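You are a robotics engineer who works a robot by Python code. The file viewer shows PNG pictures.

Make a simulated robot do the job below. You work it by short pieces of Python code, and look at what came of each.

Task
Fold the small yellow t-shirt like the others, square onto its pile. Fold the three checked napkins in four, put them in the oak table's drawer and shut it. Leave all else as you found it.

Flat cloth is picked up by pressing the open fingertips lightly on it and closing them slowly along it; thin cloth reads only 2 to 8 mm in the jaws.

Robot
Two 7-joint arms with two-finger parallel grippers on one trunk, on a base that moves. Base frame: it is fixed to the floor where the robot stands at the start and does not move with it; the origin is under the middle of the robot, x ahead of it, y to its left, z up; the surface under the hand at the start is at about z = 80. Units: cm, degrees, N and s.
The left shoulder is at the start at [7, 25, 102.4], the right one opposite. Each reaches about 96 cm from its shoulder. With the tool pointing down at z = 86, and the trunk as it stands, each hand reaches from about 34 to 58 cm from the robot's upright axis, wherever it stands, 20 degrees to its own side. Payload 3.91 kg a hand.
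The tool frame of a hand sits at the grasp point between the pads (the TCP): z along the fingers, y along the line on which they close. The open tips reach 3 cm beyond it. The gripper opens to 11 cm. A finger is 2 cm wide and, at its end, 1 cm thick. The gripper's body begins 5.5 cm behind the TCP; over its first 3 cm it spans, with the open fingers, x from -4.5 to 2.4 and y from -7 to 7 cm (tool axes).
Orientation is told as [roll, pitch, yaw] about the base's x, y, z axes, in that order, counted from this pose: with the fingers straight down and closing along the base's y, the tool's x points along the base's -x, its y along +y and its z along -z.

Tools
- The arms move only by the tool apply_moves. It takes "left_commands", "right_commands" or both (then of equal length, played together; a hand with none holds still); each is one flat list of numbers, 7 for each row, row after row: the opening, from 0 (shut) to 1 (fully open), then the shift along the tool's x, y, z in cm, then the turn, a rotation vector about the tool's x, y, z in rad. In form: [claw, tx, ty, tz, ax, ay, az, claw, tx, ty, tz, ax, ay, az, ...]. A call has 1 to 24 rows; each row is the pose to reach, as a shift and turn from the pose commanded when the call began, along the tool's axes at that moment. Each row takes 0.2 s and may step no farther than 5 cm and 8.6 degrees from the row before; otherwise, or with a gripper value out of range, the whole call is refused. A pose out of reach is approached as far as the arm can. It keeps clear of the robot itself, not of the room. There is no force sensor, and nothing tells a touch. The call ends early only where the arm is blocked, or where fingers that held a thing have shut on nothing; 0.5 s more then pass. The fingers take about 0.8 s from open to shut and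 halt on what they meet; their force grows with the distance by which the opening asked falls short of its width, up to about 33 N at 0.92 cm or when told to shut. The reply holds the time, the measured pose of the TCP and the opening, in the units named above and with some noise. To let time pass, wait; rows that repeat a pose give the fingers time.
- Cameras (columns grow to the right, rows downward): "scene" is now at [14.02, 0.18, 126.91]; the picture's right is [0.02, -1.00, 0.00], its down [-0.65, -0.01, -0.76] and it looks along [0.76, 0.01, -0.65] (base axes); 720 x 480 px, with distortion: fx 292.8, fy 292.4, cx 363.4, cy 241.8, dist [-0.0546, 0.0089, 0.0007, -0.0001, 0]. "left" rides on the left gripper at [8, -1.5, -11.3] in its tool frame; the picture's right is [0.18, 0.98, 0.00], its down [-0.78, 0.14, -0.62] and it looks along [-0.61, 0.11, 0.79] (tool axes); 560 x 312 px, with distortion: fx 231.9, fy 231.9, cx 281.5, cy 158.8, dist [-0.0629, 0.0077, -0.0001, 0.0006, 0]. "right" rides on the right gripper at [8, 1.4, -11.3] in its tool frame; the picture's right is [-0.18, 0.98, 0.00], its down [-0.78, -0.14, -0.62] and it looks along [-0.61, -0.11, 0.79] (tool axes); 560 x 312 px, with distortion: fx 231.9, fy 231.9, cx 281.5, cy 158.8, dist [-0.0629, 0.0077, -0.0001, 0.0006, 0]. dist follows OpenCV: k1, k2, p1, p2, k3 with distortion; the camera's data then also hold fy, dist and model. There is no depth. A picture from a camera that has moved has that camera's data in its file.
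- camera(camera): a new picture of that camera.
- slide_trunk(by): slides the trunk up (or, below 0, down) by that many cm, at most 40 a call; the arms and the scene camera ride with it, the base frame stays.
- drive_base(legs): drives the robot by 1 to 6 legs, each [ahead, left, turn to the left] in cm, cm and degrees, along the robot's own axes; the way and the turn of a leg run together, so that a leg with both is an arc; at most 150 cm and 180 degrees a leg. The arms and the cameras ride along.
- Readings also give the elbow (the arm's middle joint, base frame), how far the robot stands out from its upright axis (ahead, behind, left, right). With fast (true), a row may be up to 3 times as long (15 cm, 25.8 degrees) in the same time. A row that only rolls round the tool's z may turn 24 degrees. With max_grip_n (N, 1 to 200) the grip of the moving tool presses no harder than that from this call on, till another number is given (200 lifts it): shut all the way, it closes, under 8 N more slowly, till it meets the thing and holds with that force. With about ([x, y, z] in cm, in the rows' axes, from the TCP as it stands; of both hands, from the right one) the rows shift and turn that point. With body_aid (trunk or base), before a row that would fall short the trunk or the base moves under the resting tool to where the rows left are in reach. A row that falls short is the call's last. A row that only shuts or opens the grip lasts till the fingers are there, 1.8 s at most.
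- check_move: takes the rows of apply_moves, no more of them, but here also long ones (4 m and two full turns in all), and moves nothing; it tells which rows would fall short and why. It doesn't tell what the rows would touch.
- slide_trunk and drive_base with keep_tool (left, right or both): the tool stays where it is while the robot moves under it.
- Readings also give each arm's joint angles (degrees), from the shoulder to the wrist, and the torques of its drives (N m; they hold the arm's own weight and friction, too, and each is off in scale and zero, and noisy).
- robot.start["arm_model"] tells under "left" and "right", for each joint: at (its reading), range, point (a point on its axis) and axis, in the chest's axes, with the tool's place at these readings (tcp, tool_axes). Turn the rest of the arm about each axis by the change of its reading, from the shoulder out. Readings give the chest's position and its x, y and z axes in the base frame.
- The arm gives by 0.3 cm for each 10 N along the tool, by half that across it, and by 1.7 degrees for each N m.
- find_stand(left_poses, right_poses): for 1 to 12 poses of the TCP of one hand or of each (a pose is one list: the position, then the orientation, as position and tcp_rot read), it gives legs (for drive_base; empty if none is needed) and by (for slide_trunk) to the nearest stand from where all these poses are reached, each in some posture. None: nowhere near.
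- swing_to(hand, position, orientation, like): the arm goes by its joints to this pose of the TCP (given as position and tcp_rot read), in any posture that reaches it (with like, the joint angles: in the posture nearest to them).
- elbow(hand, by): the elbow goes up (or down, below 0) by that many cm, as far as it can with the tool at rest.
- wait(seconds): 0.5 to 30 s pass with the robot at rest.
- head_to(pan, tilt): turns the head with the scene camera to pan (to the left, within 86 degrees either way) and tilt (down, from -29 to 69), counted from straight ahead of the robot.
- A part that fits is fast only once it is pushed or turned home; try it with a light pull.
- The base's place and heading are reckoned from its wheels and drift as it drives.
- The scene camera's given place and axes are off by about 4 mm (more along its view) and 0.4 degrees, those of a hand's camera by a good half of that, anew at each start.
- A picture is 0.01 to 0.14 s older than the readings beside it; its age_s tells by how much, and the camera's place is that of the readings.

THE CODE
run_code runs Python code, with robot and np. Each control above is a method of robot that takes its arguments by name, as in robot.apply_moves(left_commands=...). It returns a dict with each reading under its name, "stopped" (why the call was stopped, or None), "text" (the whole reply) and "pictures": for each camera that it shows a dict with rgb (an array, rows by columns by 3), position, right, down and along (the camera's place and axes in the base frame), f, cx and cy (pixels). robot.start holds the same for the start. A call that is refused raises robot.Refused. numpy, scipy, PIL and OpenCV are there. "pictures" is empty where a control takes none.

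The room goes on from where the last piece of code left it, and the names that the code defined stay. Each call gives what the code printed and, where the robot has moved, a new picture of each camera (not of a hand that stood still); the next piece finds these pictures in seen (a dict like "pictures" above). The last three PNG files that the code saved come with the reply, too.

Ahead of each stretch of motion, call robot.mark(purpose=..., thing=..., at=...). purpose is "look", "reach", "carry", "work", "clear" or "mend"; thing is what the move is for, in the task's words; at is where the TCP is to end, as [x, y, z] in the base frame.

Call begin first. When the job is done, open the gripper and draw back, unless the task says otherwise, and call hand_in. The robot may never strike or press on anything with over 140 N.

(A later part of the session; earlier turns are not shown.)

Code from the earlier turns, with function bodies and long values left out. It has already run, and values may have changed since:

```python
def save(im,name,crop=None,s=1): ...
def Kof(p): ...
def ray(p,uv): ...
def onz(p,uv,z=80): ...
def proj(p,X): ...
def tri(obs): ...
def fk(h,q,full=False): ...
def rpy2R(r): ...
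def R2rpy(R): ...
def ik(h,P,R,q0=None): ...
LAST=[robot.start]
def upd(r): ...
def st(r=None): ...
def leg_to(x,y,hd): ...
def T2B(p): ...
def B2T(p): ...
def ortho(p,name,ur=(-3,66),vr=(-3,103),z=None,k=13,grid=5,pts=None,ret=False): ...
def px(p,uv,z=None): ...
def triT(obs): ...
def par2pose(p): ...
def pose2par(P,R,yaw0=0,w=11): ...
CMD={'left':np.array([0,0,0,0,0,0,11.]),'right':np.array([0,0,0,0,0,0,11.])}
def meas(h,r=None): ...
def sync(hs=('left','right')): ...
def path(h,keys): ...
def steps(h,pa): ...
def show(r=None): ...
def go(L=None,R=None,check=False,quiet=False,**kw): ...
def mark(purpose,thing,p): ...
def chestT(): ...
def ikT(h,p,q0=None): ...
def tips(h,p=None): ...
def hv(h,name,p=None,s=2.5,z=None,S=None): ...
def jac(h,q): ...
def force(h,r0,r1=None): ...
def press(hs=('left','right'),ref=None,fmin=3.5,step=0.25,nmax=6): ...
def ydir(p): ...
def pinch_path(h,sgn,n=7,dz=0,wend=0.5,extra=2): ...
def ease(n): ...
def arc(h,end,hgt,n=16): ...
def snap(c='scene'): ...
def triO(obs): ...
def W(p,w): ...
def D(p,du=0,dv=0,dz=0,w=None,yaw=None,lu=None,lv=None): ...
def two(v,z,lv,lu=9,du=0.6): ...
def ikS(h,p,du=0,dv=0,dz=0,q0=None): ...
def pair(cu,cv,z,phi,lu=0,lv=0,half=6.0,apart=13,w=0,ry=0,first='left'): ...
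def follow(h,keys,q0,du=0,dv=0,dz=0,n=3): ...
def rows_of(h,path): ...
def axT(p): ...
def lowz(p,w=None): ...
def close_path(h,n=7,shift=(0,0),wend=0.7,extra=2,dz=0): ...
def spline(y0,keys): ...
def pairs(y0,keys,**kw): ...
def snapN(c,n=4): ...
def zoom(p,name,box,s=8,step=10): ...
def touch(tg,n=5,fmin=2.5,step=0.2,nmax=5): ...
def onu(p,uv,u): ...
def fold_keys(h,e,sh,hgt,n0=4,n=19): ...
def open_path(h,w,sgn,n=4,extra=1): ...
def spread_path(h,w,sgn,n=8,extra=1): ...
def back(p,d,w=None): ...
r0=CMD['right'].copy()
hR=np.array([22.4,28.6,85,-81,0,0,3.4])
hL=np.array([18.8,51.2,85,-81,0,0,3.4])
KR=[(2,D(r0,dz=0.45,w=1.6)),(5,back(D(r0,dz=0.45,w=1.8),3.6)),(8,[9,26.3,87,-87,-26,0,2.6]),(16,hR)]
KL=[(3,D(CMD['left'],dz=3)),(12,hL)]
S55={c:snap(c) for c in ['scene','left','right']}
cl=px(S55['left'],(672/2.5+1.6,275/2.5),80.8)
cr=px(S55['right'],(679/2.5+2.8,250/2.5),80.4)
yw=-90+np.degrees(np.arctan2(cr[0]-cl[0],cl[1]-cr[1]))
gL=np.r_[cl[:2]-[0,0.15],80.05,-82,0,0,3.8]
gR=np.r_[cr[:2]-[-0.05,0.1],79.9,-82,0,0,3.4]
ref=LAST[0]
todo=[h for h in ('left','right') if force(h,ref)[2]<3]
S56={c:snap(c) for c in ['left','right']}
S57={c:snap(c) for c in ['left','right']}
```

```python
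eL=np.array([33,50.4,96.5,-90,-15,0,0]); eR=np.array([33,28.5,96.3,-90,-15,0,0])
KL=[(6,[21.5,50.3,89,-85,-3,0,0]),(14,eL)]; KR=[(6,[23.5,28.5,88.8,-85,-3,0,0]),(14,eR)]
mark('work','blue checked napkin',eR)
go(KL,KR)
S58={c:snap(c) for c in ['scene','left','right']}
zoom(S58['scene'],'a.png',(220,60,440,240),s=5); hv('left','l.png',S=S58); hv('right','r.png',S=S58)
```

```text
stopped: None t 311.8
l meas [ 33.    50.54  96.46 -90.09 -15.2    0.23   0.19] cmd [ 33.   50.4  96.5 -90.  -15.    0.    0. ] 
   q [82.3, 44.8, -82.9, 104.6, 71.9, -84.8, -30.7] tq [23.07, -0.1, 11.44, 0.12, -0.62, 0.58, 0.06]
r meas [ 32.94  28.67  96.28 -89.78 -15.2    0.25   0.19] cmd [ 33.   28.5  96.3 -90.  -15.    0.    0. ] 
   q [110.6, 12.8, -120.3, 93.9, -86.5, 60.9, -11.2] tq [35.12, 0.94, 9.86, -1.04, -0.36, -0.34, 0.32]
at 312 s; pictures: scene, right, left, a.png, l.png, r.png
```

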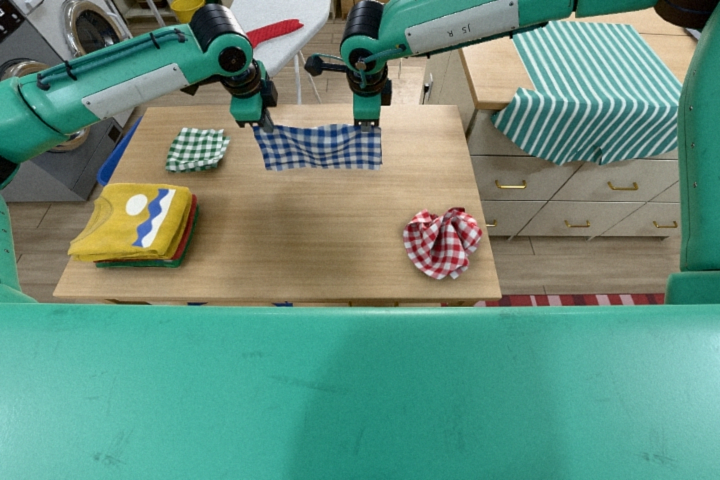

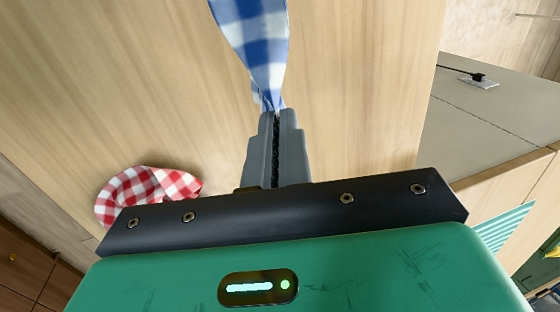

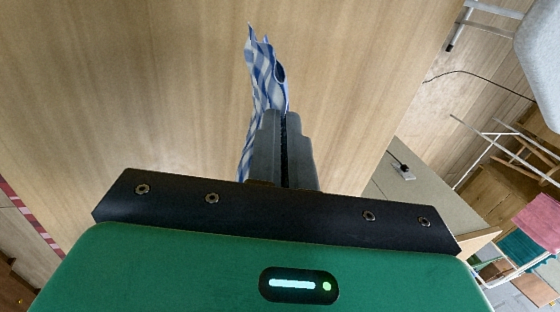

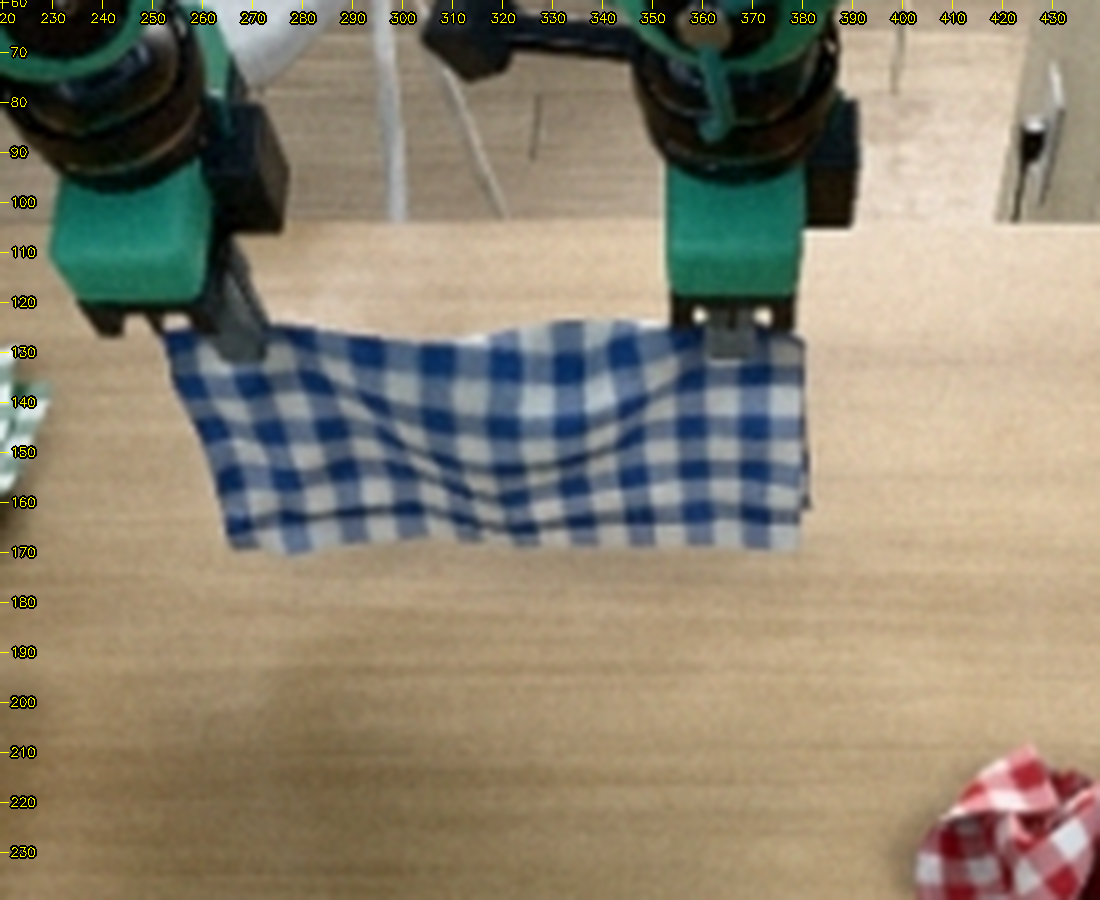

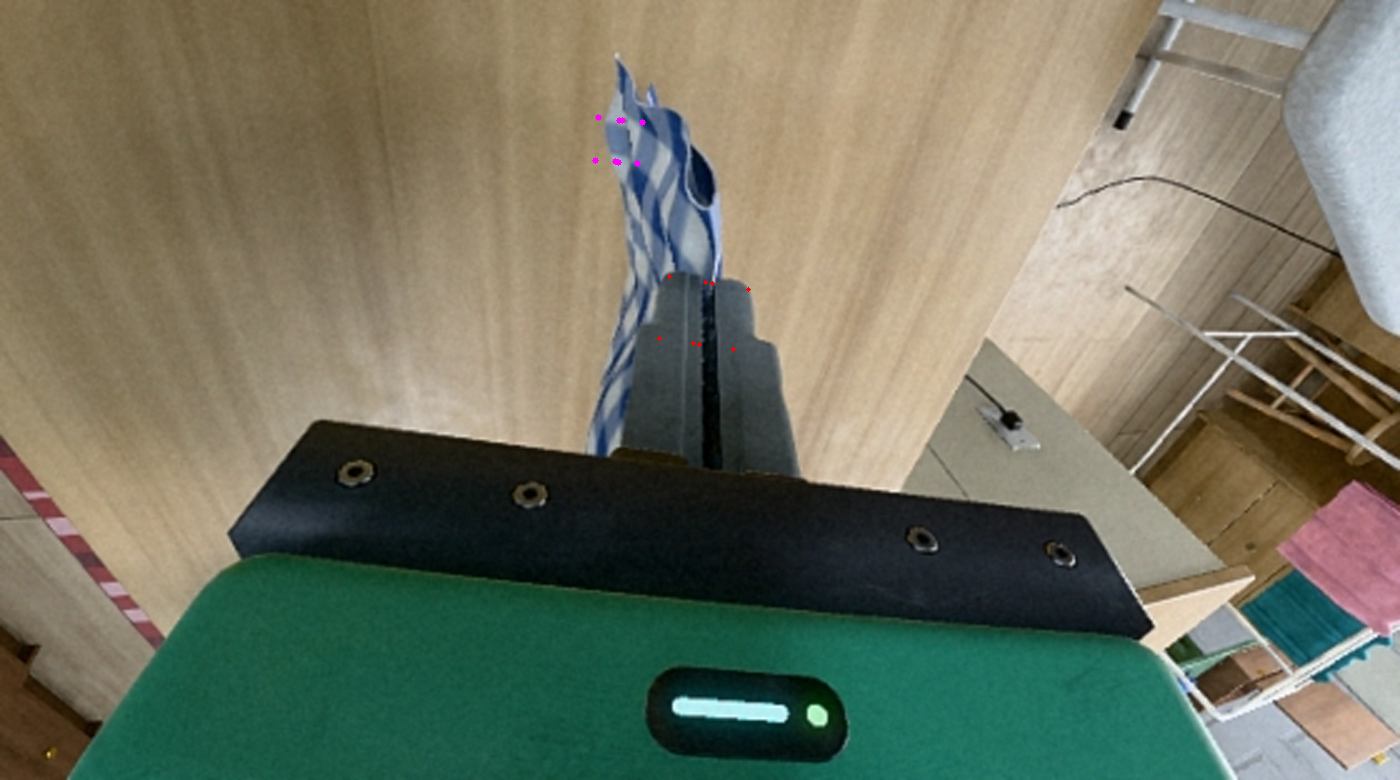

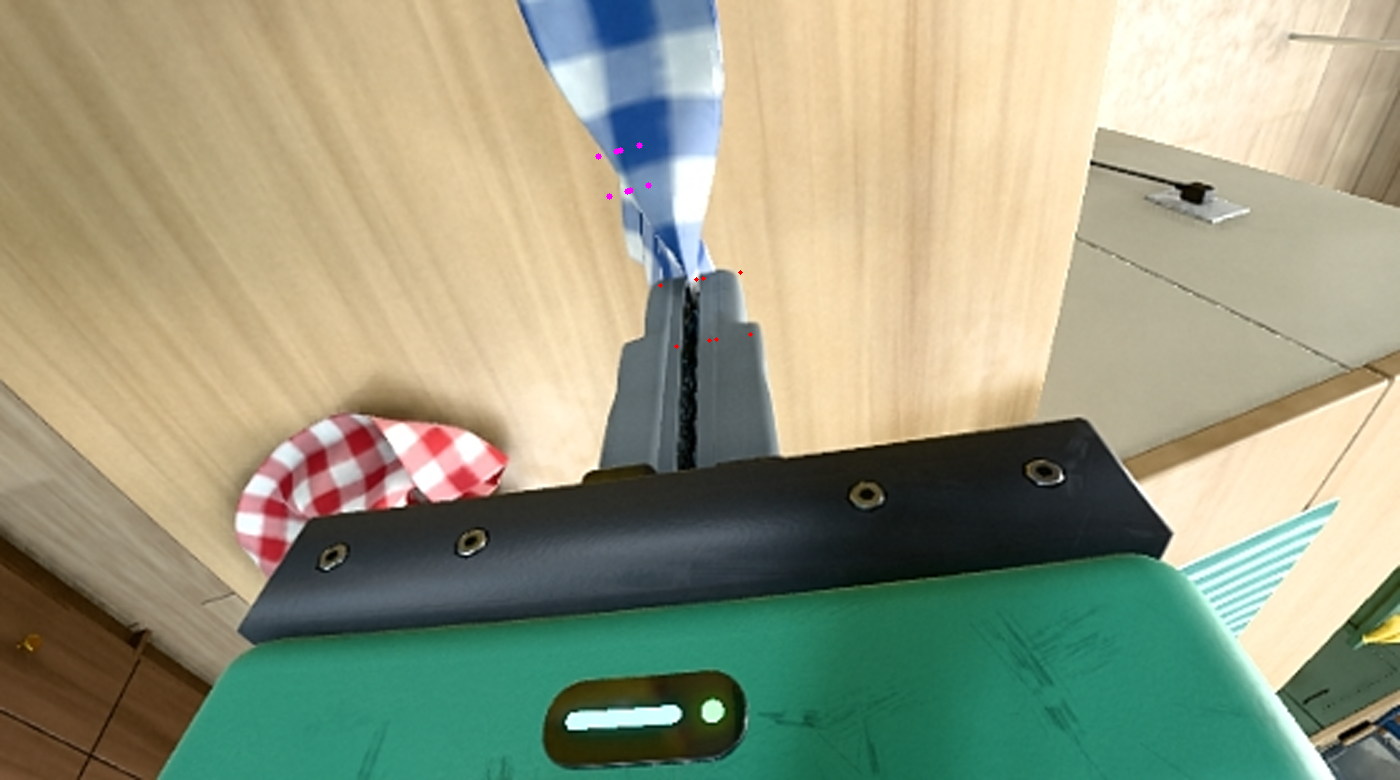

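```python
KL=[(4,[30,50.6,93,-90,-22,0,0]),(10,[21,50.6,86.8,-90,-35,0,0]),(17,[13,50.6,81.5,-90,-44,0,0])]
KR=[(4,[30,28.3,92.8,-90,-22,0,0]),(10,[21,28.3,86.6,-90,-35,0,0]),(17,[13,28.3,81.3,-90,-44,0,0])]
go(KL,KR,check=True); print(ikT('right',back(KR[-1][1],4)),ikT('left',back(KL[-1][1],4)))
```

```text
{'left': array([2.1, 2.4]), 'right': array([2.1, 2.4])} every row is in reach
(array([  89.,    3., -128.,  131., -147.,   96.,   51.]), 0.0) (array([  78.,   49., -129.,  142.,    3.,  -85.,   24.]), 2.2)
at 313 s; pictures: scene
```

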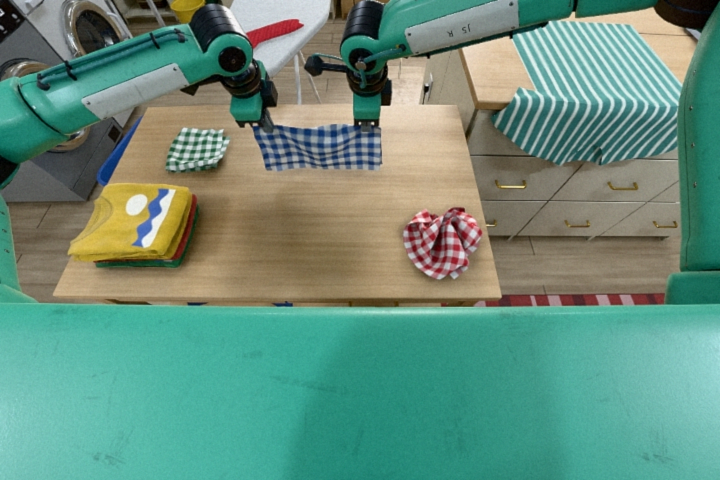

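```python
KL=[(4,[30.5,50.6,93,-90,-22,0,0]),(10,[22.5,50.6,86.8,-90,-33,0,0]),(16,[15,50.6,81.4,-90,-40,0,0])]
KR=[(4,[30.5,28.3,92.8,-90,-22,0,0]),(10,[22.5,28.3,86.6,-90,-33,0,0]),(16,[15,28.3,81.2,-90,-40,0,0])]
print(ikT('left',back(KL[-1][1],3.5)))
mark('work','blue checked napkin',KR[-1][1])
go(KL,KR)
S59={c:snap(c) for c in ['scene','left','right']}
ortho(S59['scene'],'o.png',(-2,48),(12,64),80.8,20,5); hv('left','l.png',S=S59); hv('right','r.png',S=S59)
```

```text
(array([ 56.,  57., -97., 142.,  10., -84.,   2.]), 0.1)
stopped: None t 316.9
l meas [ 14.99  50.71  81.37 -89.95 -39.9    0.18   0.19] cmd [ 15.   50.6  81.4 -90.  -40.    0.    0. ] 
   q [55.4, 56.2, -98.4, 136.3, 8.4, -79.0, 3.1] tq [12.52, 3.48, 6.41, 4.57, -0.98, 0.41, 0.09]
r meas [ 14.91  28.45  81.22 -89.99 -39.9   -0.22   0.19] cmd [ 15.   28.3  81.2 -90.  -40.    0.    0. ] 
   q [96.4, -0.2, -135.7, 123.4, -143.8, 78.9, 54.0] tq [26.7, 0.0, 7.27, 2.31, -0.44, 0.52, 0.27]
at 317 s; pictures: scene, right, left, o.png, l.png, r.png
```

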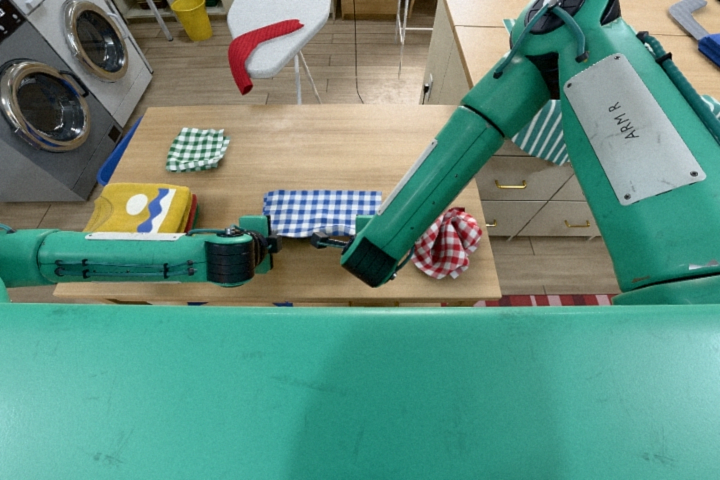

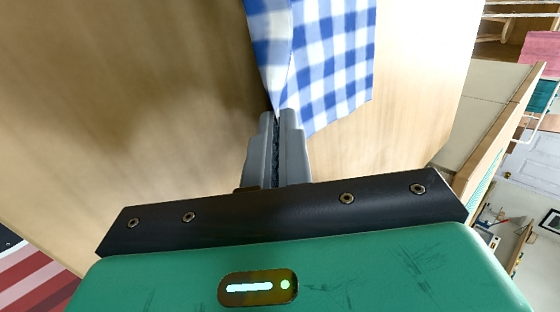

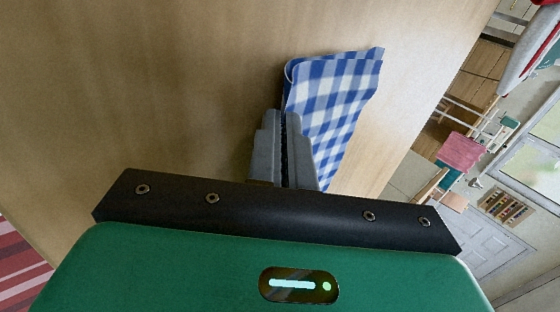

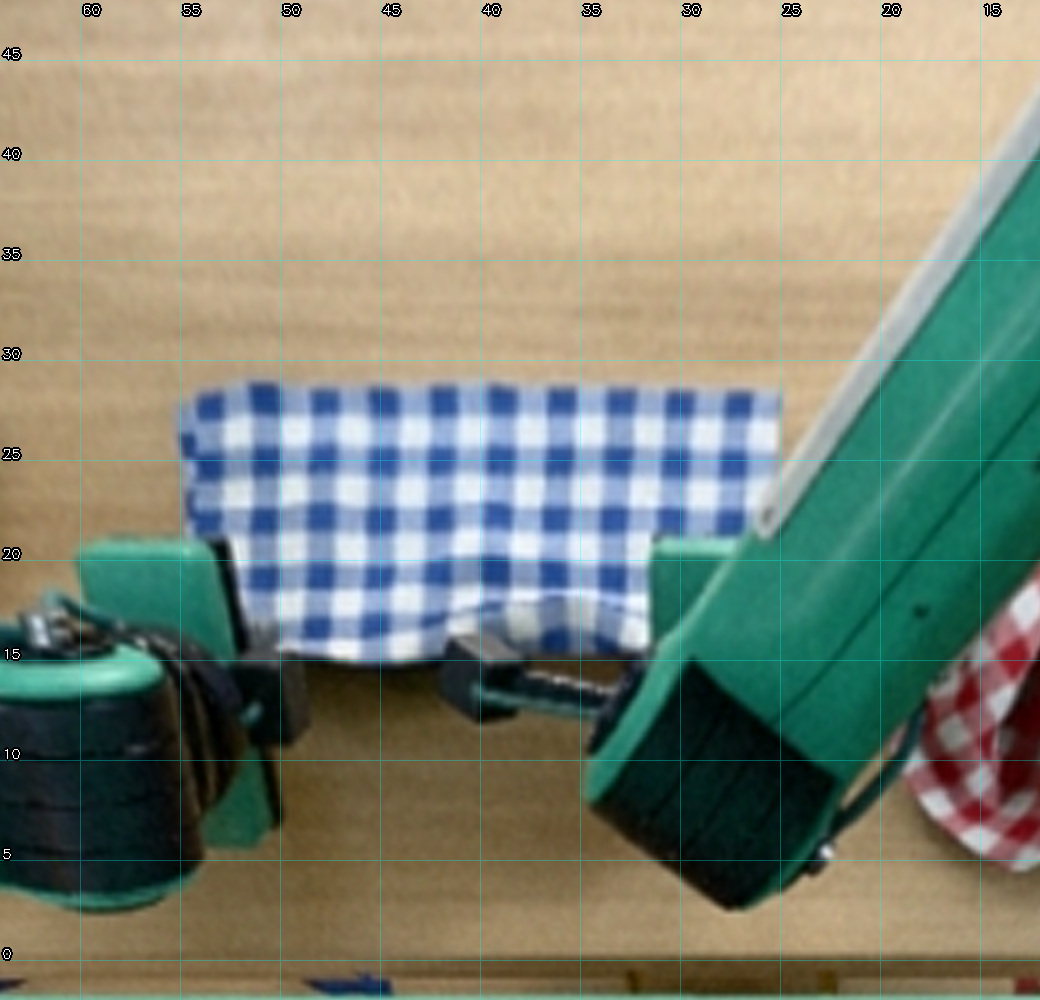

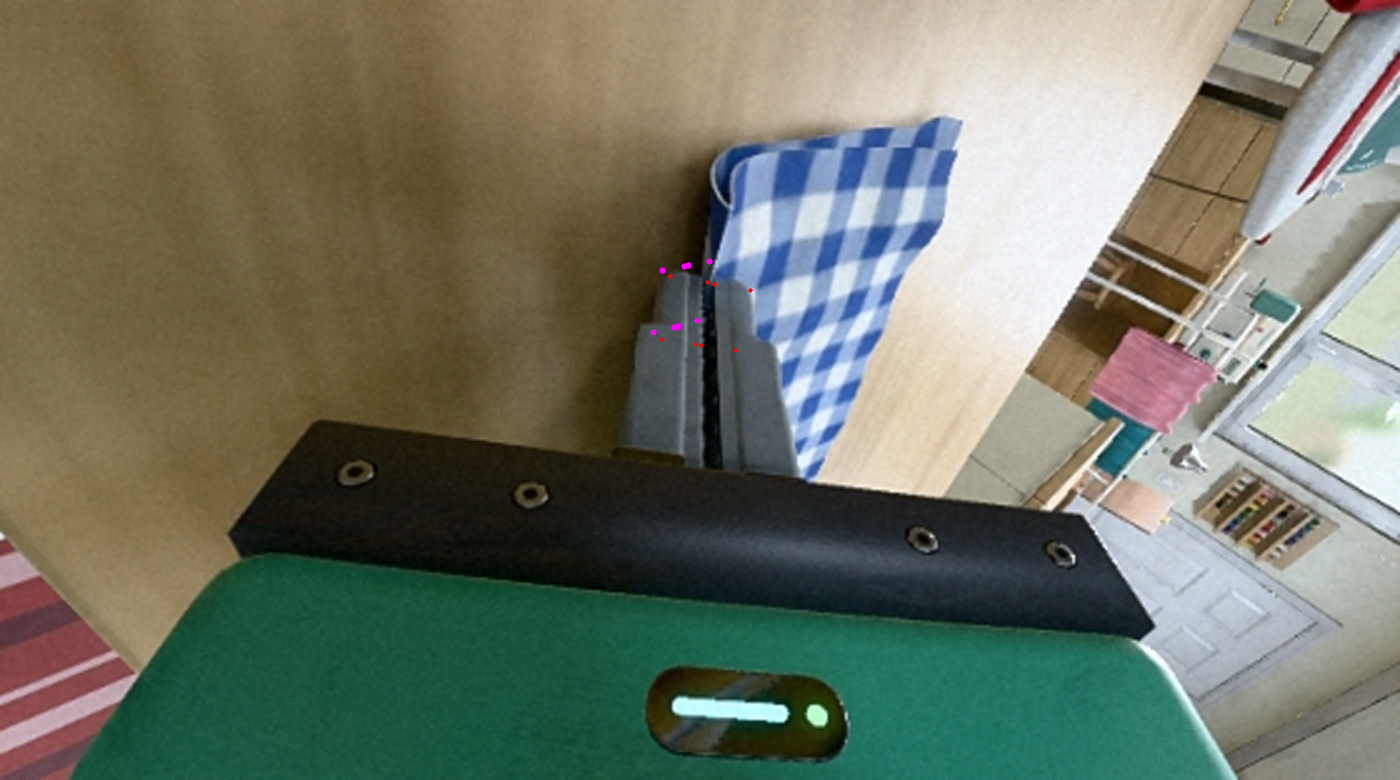

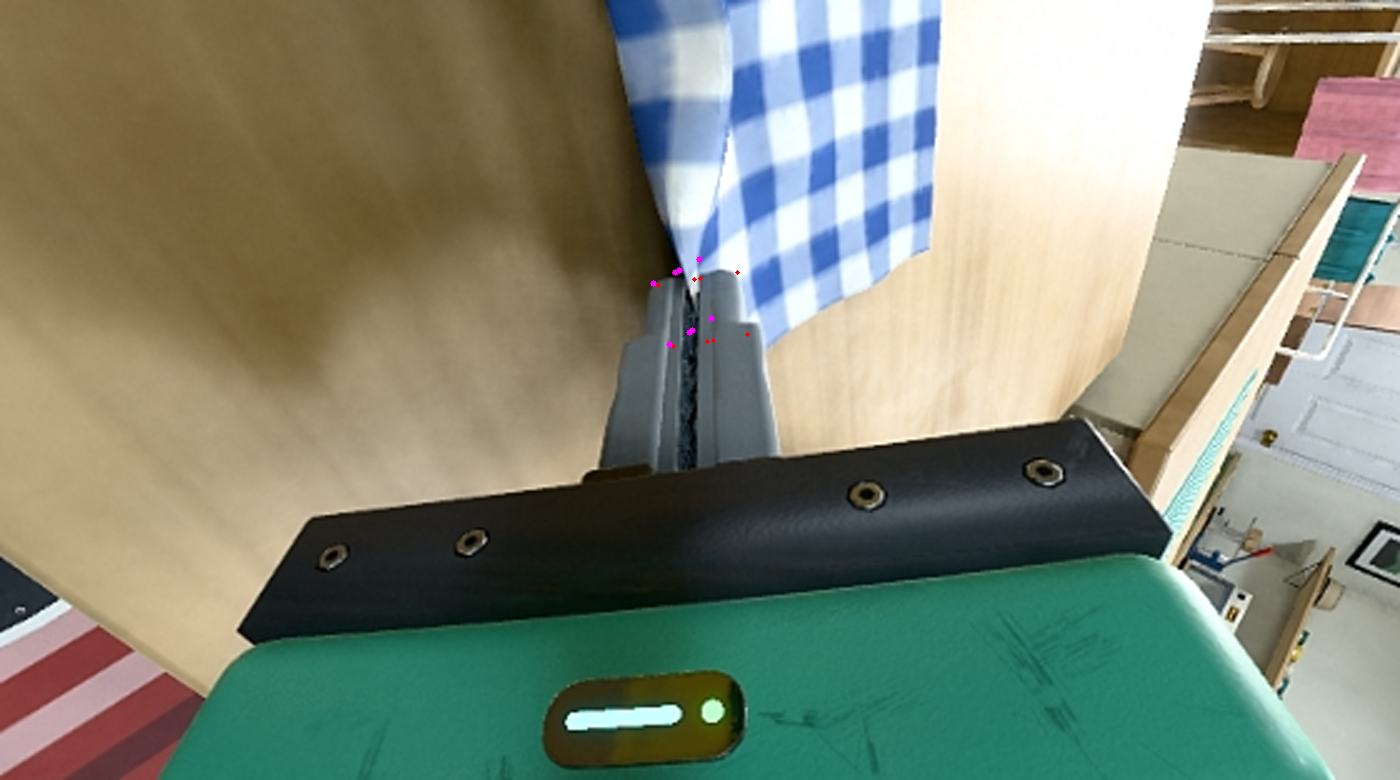

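```python
l0=CMD['left'].copy(); r0=CMD['right'].copy()
def rel(p,w):  # upper (+y) finger opens, the lower stays
    q=np.array(p,float); q[6]=w; q[:3]+=axT(p)[:,1]*w/2; return q
hL=np.array([21.2,39.9,86,0,0,0,6.2]); hR=np.array([13,15.5,99,-85,-6,0,3])
KL=[(2,rel(l0,1.8)),(5,back(rel(l0,2.0),2.8)),(8,[14.5,49.5,87.5,-78,-30,0,3]),(19,hL)]
KR=[(2,rel(r0,1.8)),(5,back(rel(r0,2.0),2.8)),(8,[13.5,26.5,88.5,-90,-32,0,2.5]),(17,hR)]
go(KL,KR,check=True)
for p in ([14,51.5,81.7,0,0,-35,0],[14,51.5,81.7,0,0,-25,0],[14,67,97,0,0,-10,0],[9,59,81.7,-90,-30,0,0]): print(ikT('left',p,q0=ikT('left',hL)[0]))
```

```text
{'left': array([ 1.6, 10.2]), 'right': array([2.3, 3.9])} every row is in reach
(array([  72.,   33., -101.,  115.,   64., -113.,   85.]), 0.0)
(array([  60.,   39.,  -85.,  118.,   58., -113.,   77.]), 0.0)
(array([  59.,   69.,  -56.,  126.,   78., -108.,   52.]), 0.0)
(array([ 50.,  74., -91., 142.,  20., -69.,  -7.]), 0.3)
at 317 s; pictures: scene
```

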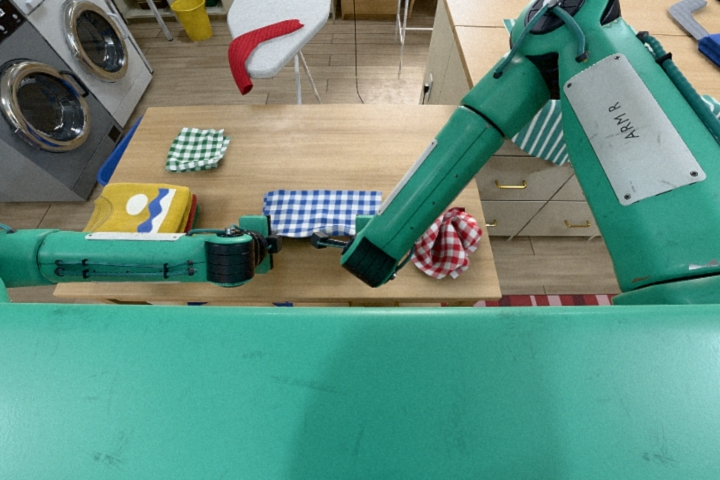

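```python
mark('reach','blue checked napkin',D(hL,dz=-5.7))
go(KL,KR)
S60={c:snap(c) for c in ['scene','left','right']}
ortho(S60['scene'],'o.png',(-2,48),(-2,64),80.8,18,5); hv('left','l.png',S=S60); hv('right','r.png',S=S60)
```

```text
stopped: None t 321.7
l meas [21.26 40.1  85.9   0.08 -0.1  -0.1   6.18] cmd [21.2 39.9 86.   0.   0.   0.   6.2] 
   q [59.5, 31.9, -71.1, 109.1, 65.8, -99.6, 70.7] tq [21.38, -0.19, 9.73, 3.1, -0.06, 0.46, -0.01]
r meas [ 12.96  15.65  98.98 -85.09  -6.33   0.06   2.98] cmd [ 13.   15.5  99.  -85.   -6.    0.    3. ] 
   q [124.2, 34.5, -125.4, 131.7, -84.3, 61.6, -6.1] tq [24.3, -2.84, 8.74, -0.49, -0.09, -0.22, 0.29]
at 322 s; pictures: scene, right, left, o.png, l.png, r.png
```

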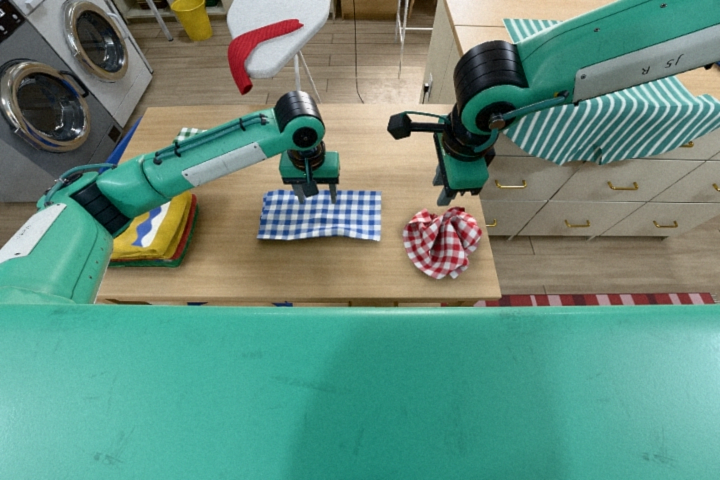

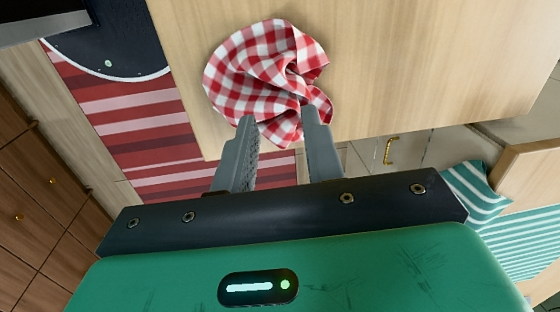

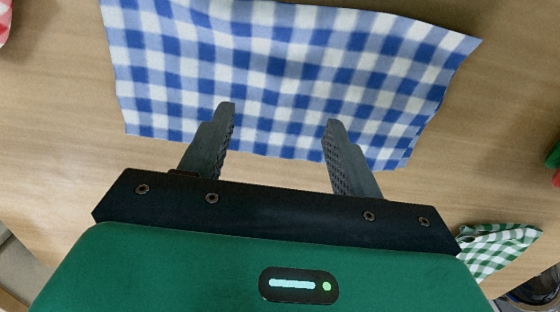

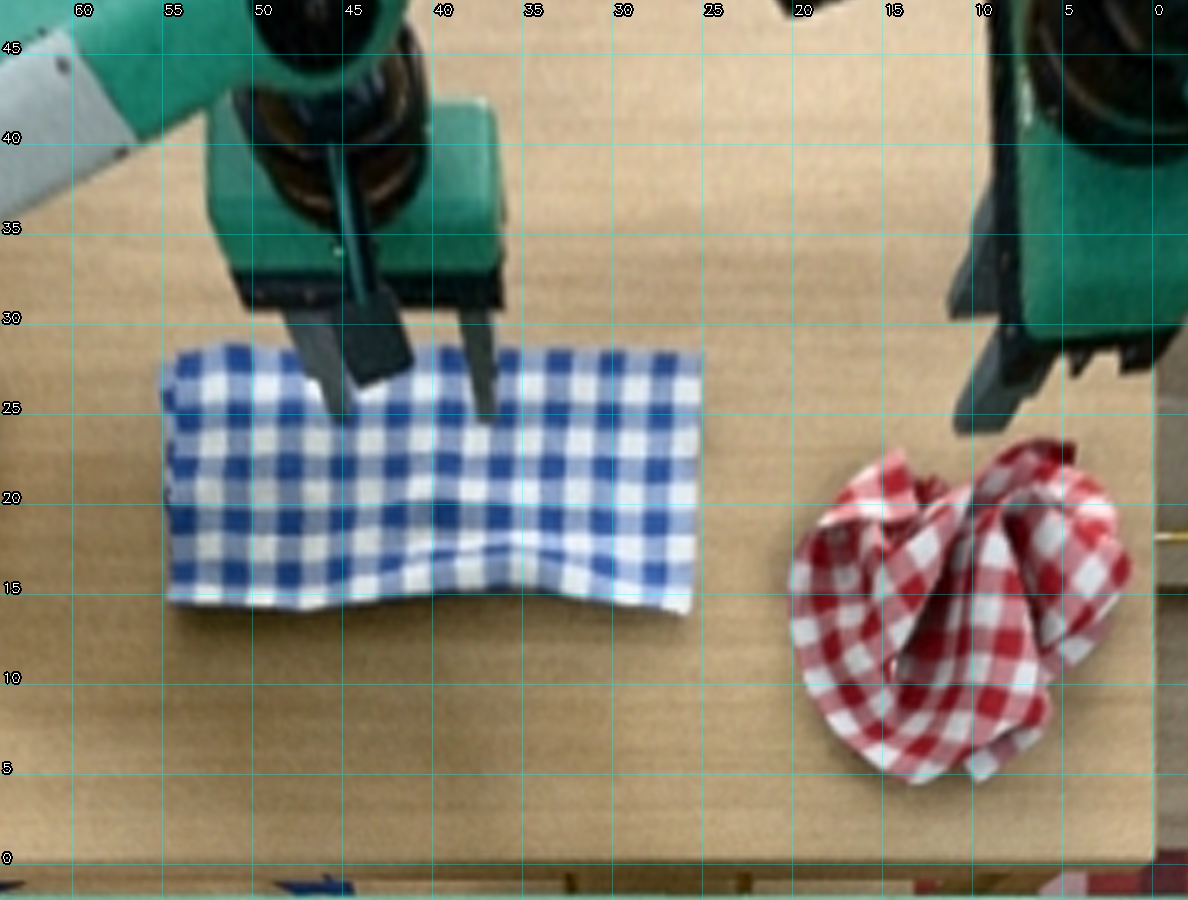

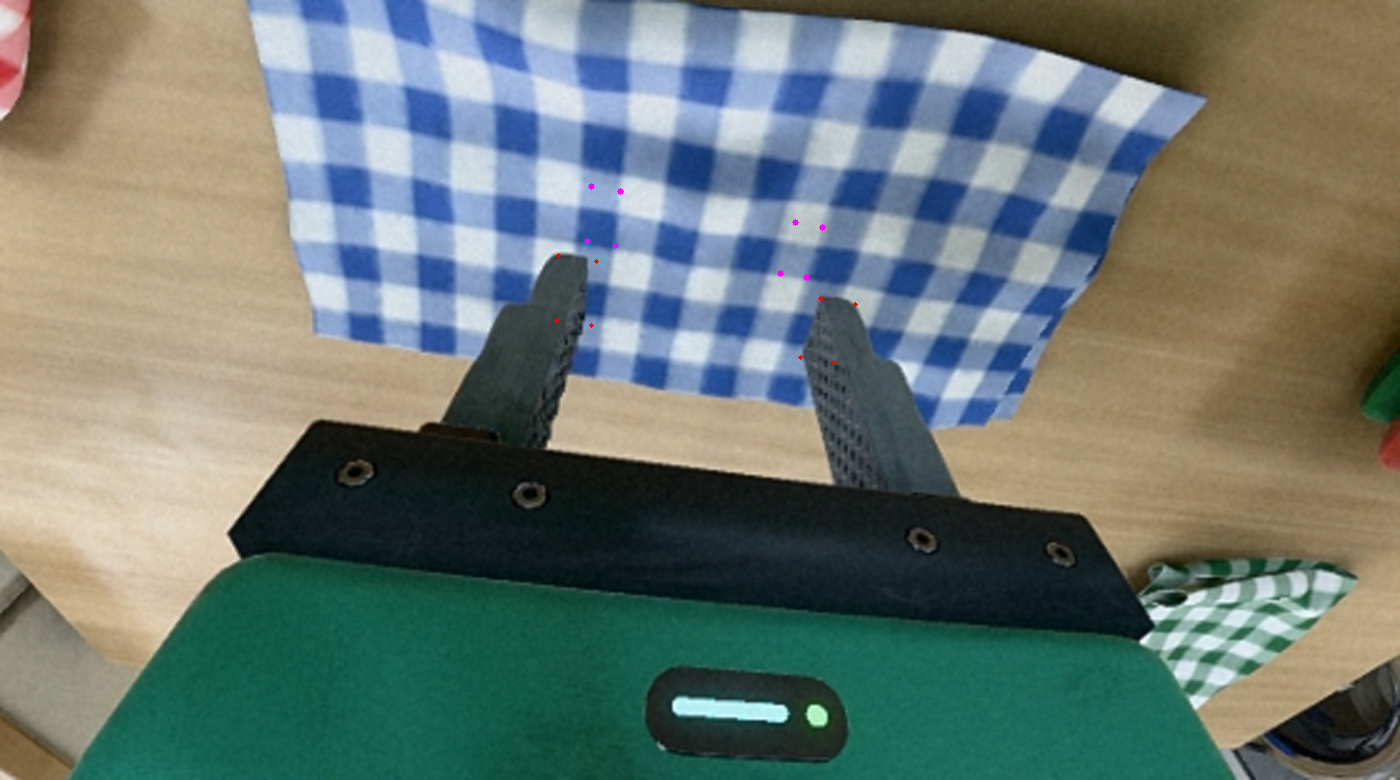

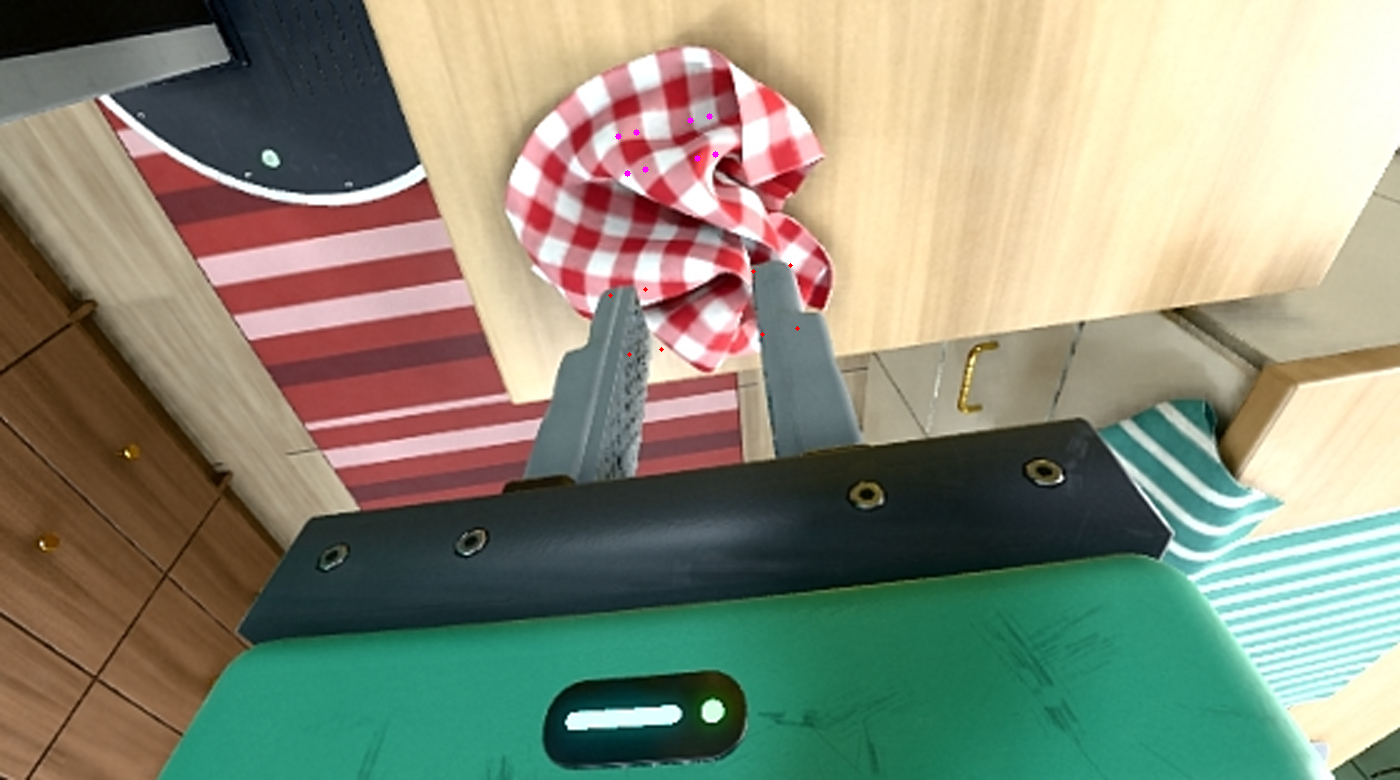

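```python
g=np.array([21.1,40.15,80.2,0,0,0,6.2])
mark('reach','blue checked napkin',g)
ref=LAST[0]
go([(6,g)],None,quiet=True); print(meas('left'),force('left',ref))
if force('left',ref)[2]<3: press(['left'],ref=ref,fmin=3,step=0.15,nmax=3)
S61={c:snap(c) for c in ['left']}; hv('left','l.png',S=S61)
mark('work','blue checked napkin',g)
go(pinch_path('left',0,n=11),None)
S62={c:snap(c) for c in ['left','scene']}; hv('left','l2.png',S=S62)
```

```text
[21.14 40.35 80.22  0.08 -0.1  -0.2   6.18] [ 0.83 -0.36  0.11]
left cmd z 80.05 meas 80.19 [0.9  0.88 7.19]
stopped: None t 333.0
l meas [21.16 40.27 80.22  0.18 -0.3  -0.    0.99] cmd [21.1  40.15 80.05  0.    0.    0.    0.  ] 
   q [55.0, 32.0, -73.4, 106.2, 60.5, -94.4, 68.6] tq [18.48, 1.97, 7.3, 2.17, -0.27, 0.0, 0.11]
r meas [ 12.94  15.62  98.98 -85.09  -6.33   0.06   2.98] cmd [ 13.   15.5  99.  -85.   -6.    0.    3. ] 
   q [124.2, 34.5, -125.4, 131.7, -84.3, 61.6, -6.1] tq [24.12, -3.11, 8.45, -1.21, -0.13, -0.14, 0.26]
at 333 s; pictures: scene, left, l.png, l2.png
```

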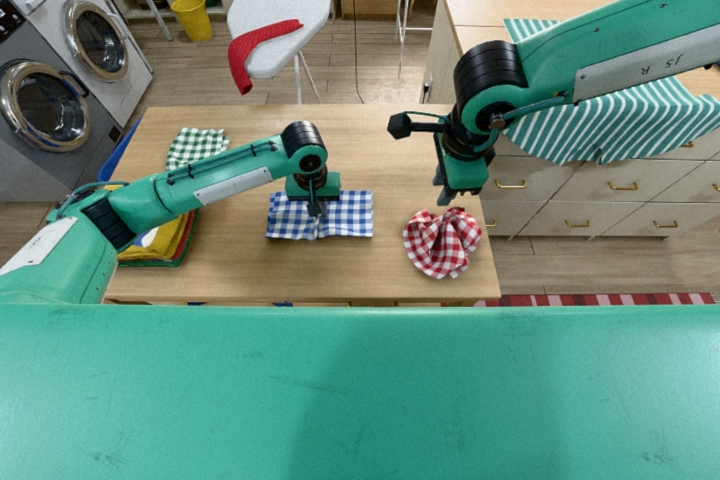

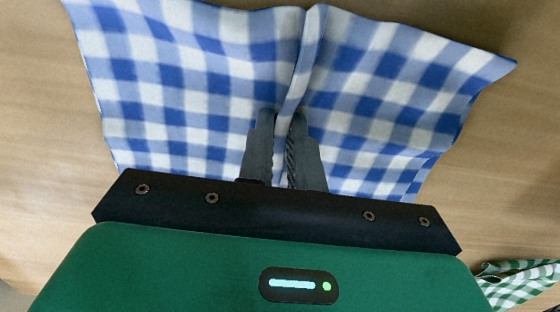

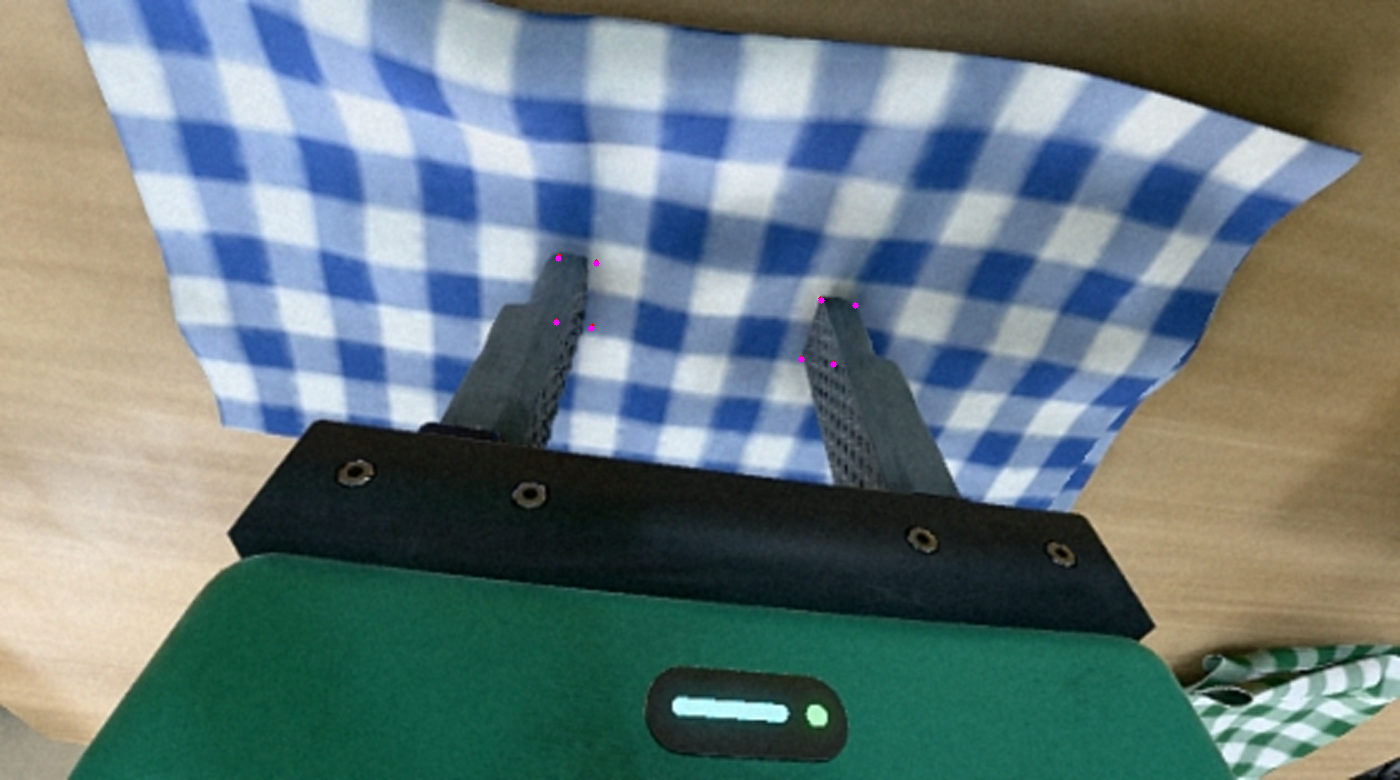

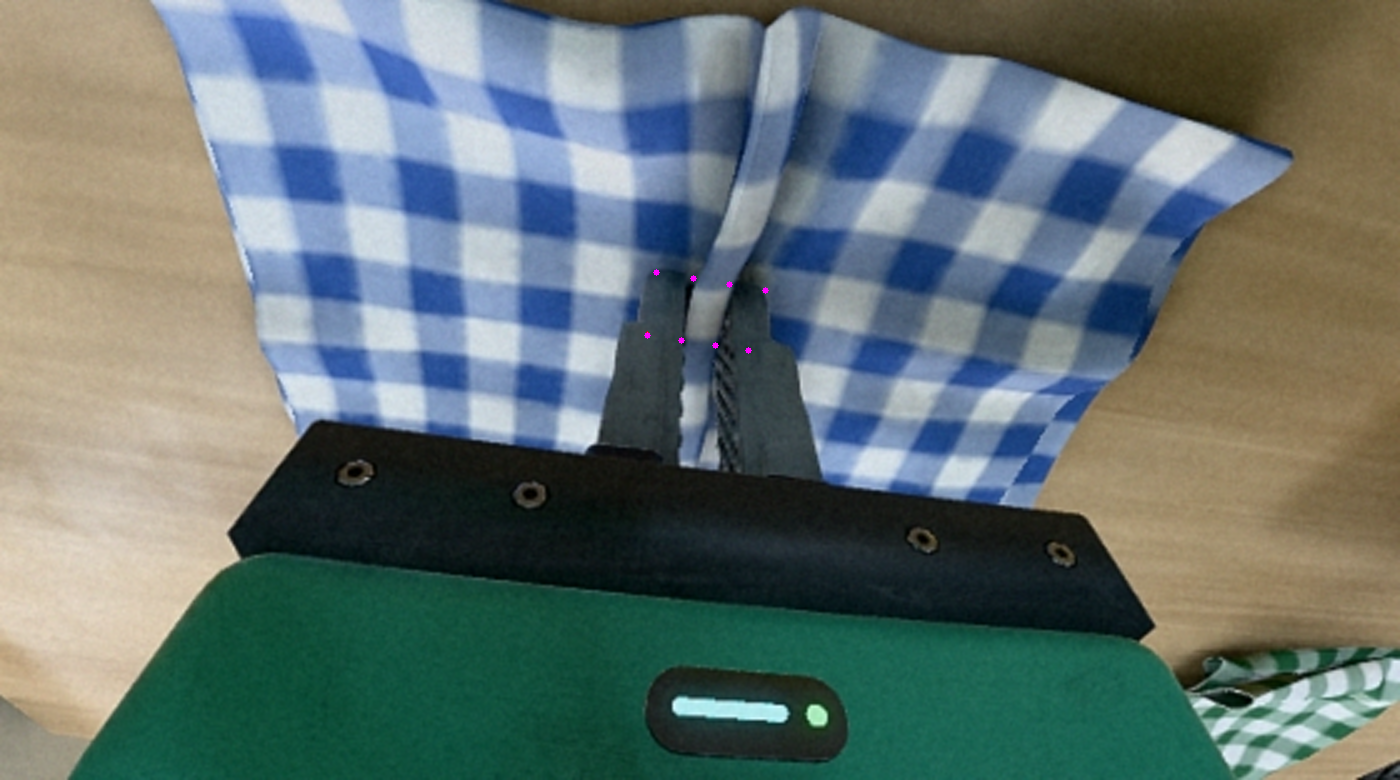

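```python
r=robot.camera(camera='left'); print(r['text'][:900])
zoom(r['pictures']['left'],'a.png',(230,60,350,200),s=7)
```

```text
taken
at 333 s; pictures: a.png
```

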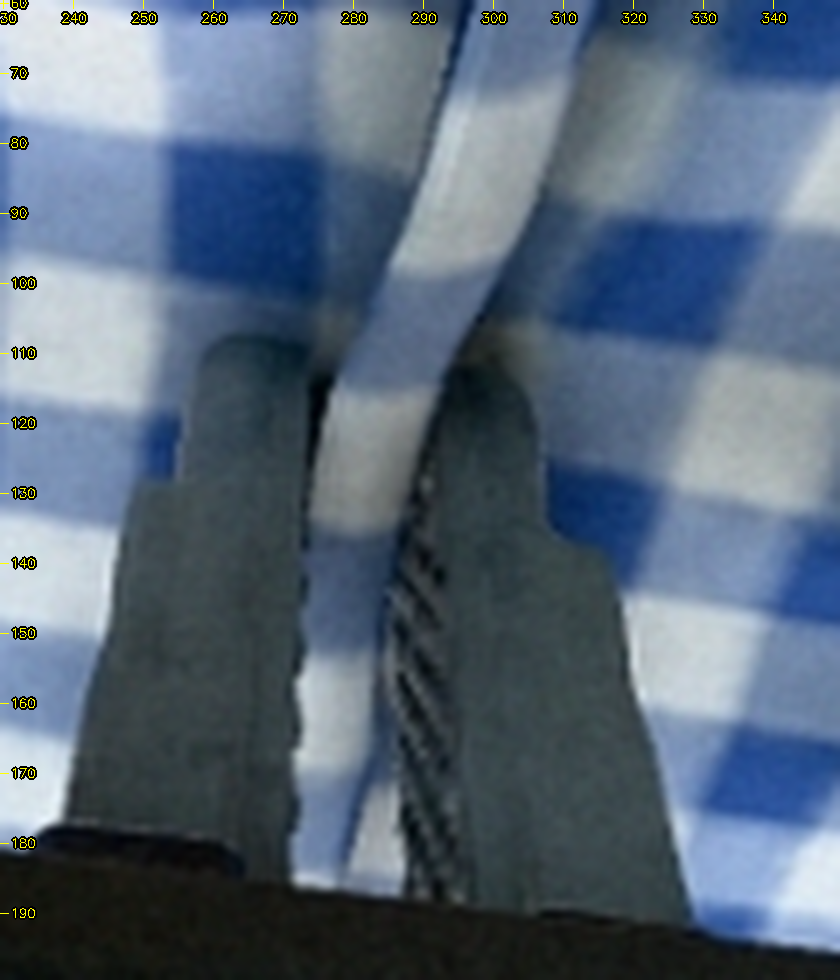

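```python
eL=np.array([13.5,63,95.5,0,0,-8,0])
KL=[(6,[20,43,91,0,0,0,0]),(15,eL)]
go(KL,None,check=True)
mark('work','blue checked napkin',eL)
go(KL,None)
S63={c:snap(c) for c in ['scene','left']}
zoom(S63['scene'],'a.png',(120,140,300,290),s=6); hv('left','l.png',S=S63)
```

```text
{'left': array([3.3, 1.3])} every row is in reach
stopped: None t 337.0
l meas [13.51 63.12 95.44 -0.01 -0.1  -8.1   0.93] cmd [13.5 63.  95.5  0.   0.  -8.   0. ] 
   q [64.1, 66.8, -64.9, 128.7, 78.4, -103.8, 58.3] tq [15.16, 3.09, 9.18, 0.99, -0.22, 0.09, 0.01]
r meas [ 12.97  15.75  99.   -85.08  -6.34   0.16   2.98] cmd [ 13.   15.5  99.  -85.   -6.    0.    3. ] 
   q [124.1, 34.5, -125.4, 131.6, -84.3, 61.6, -6.1] tq [24.77, -3.63, 8.61, -0.28, -0.21, -0.15, 0.18]
at 337 s; pictures: scene, left, a.png, l.png
```

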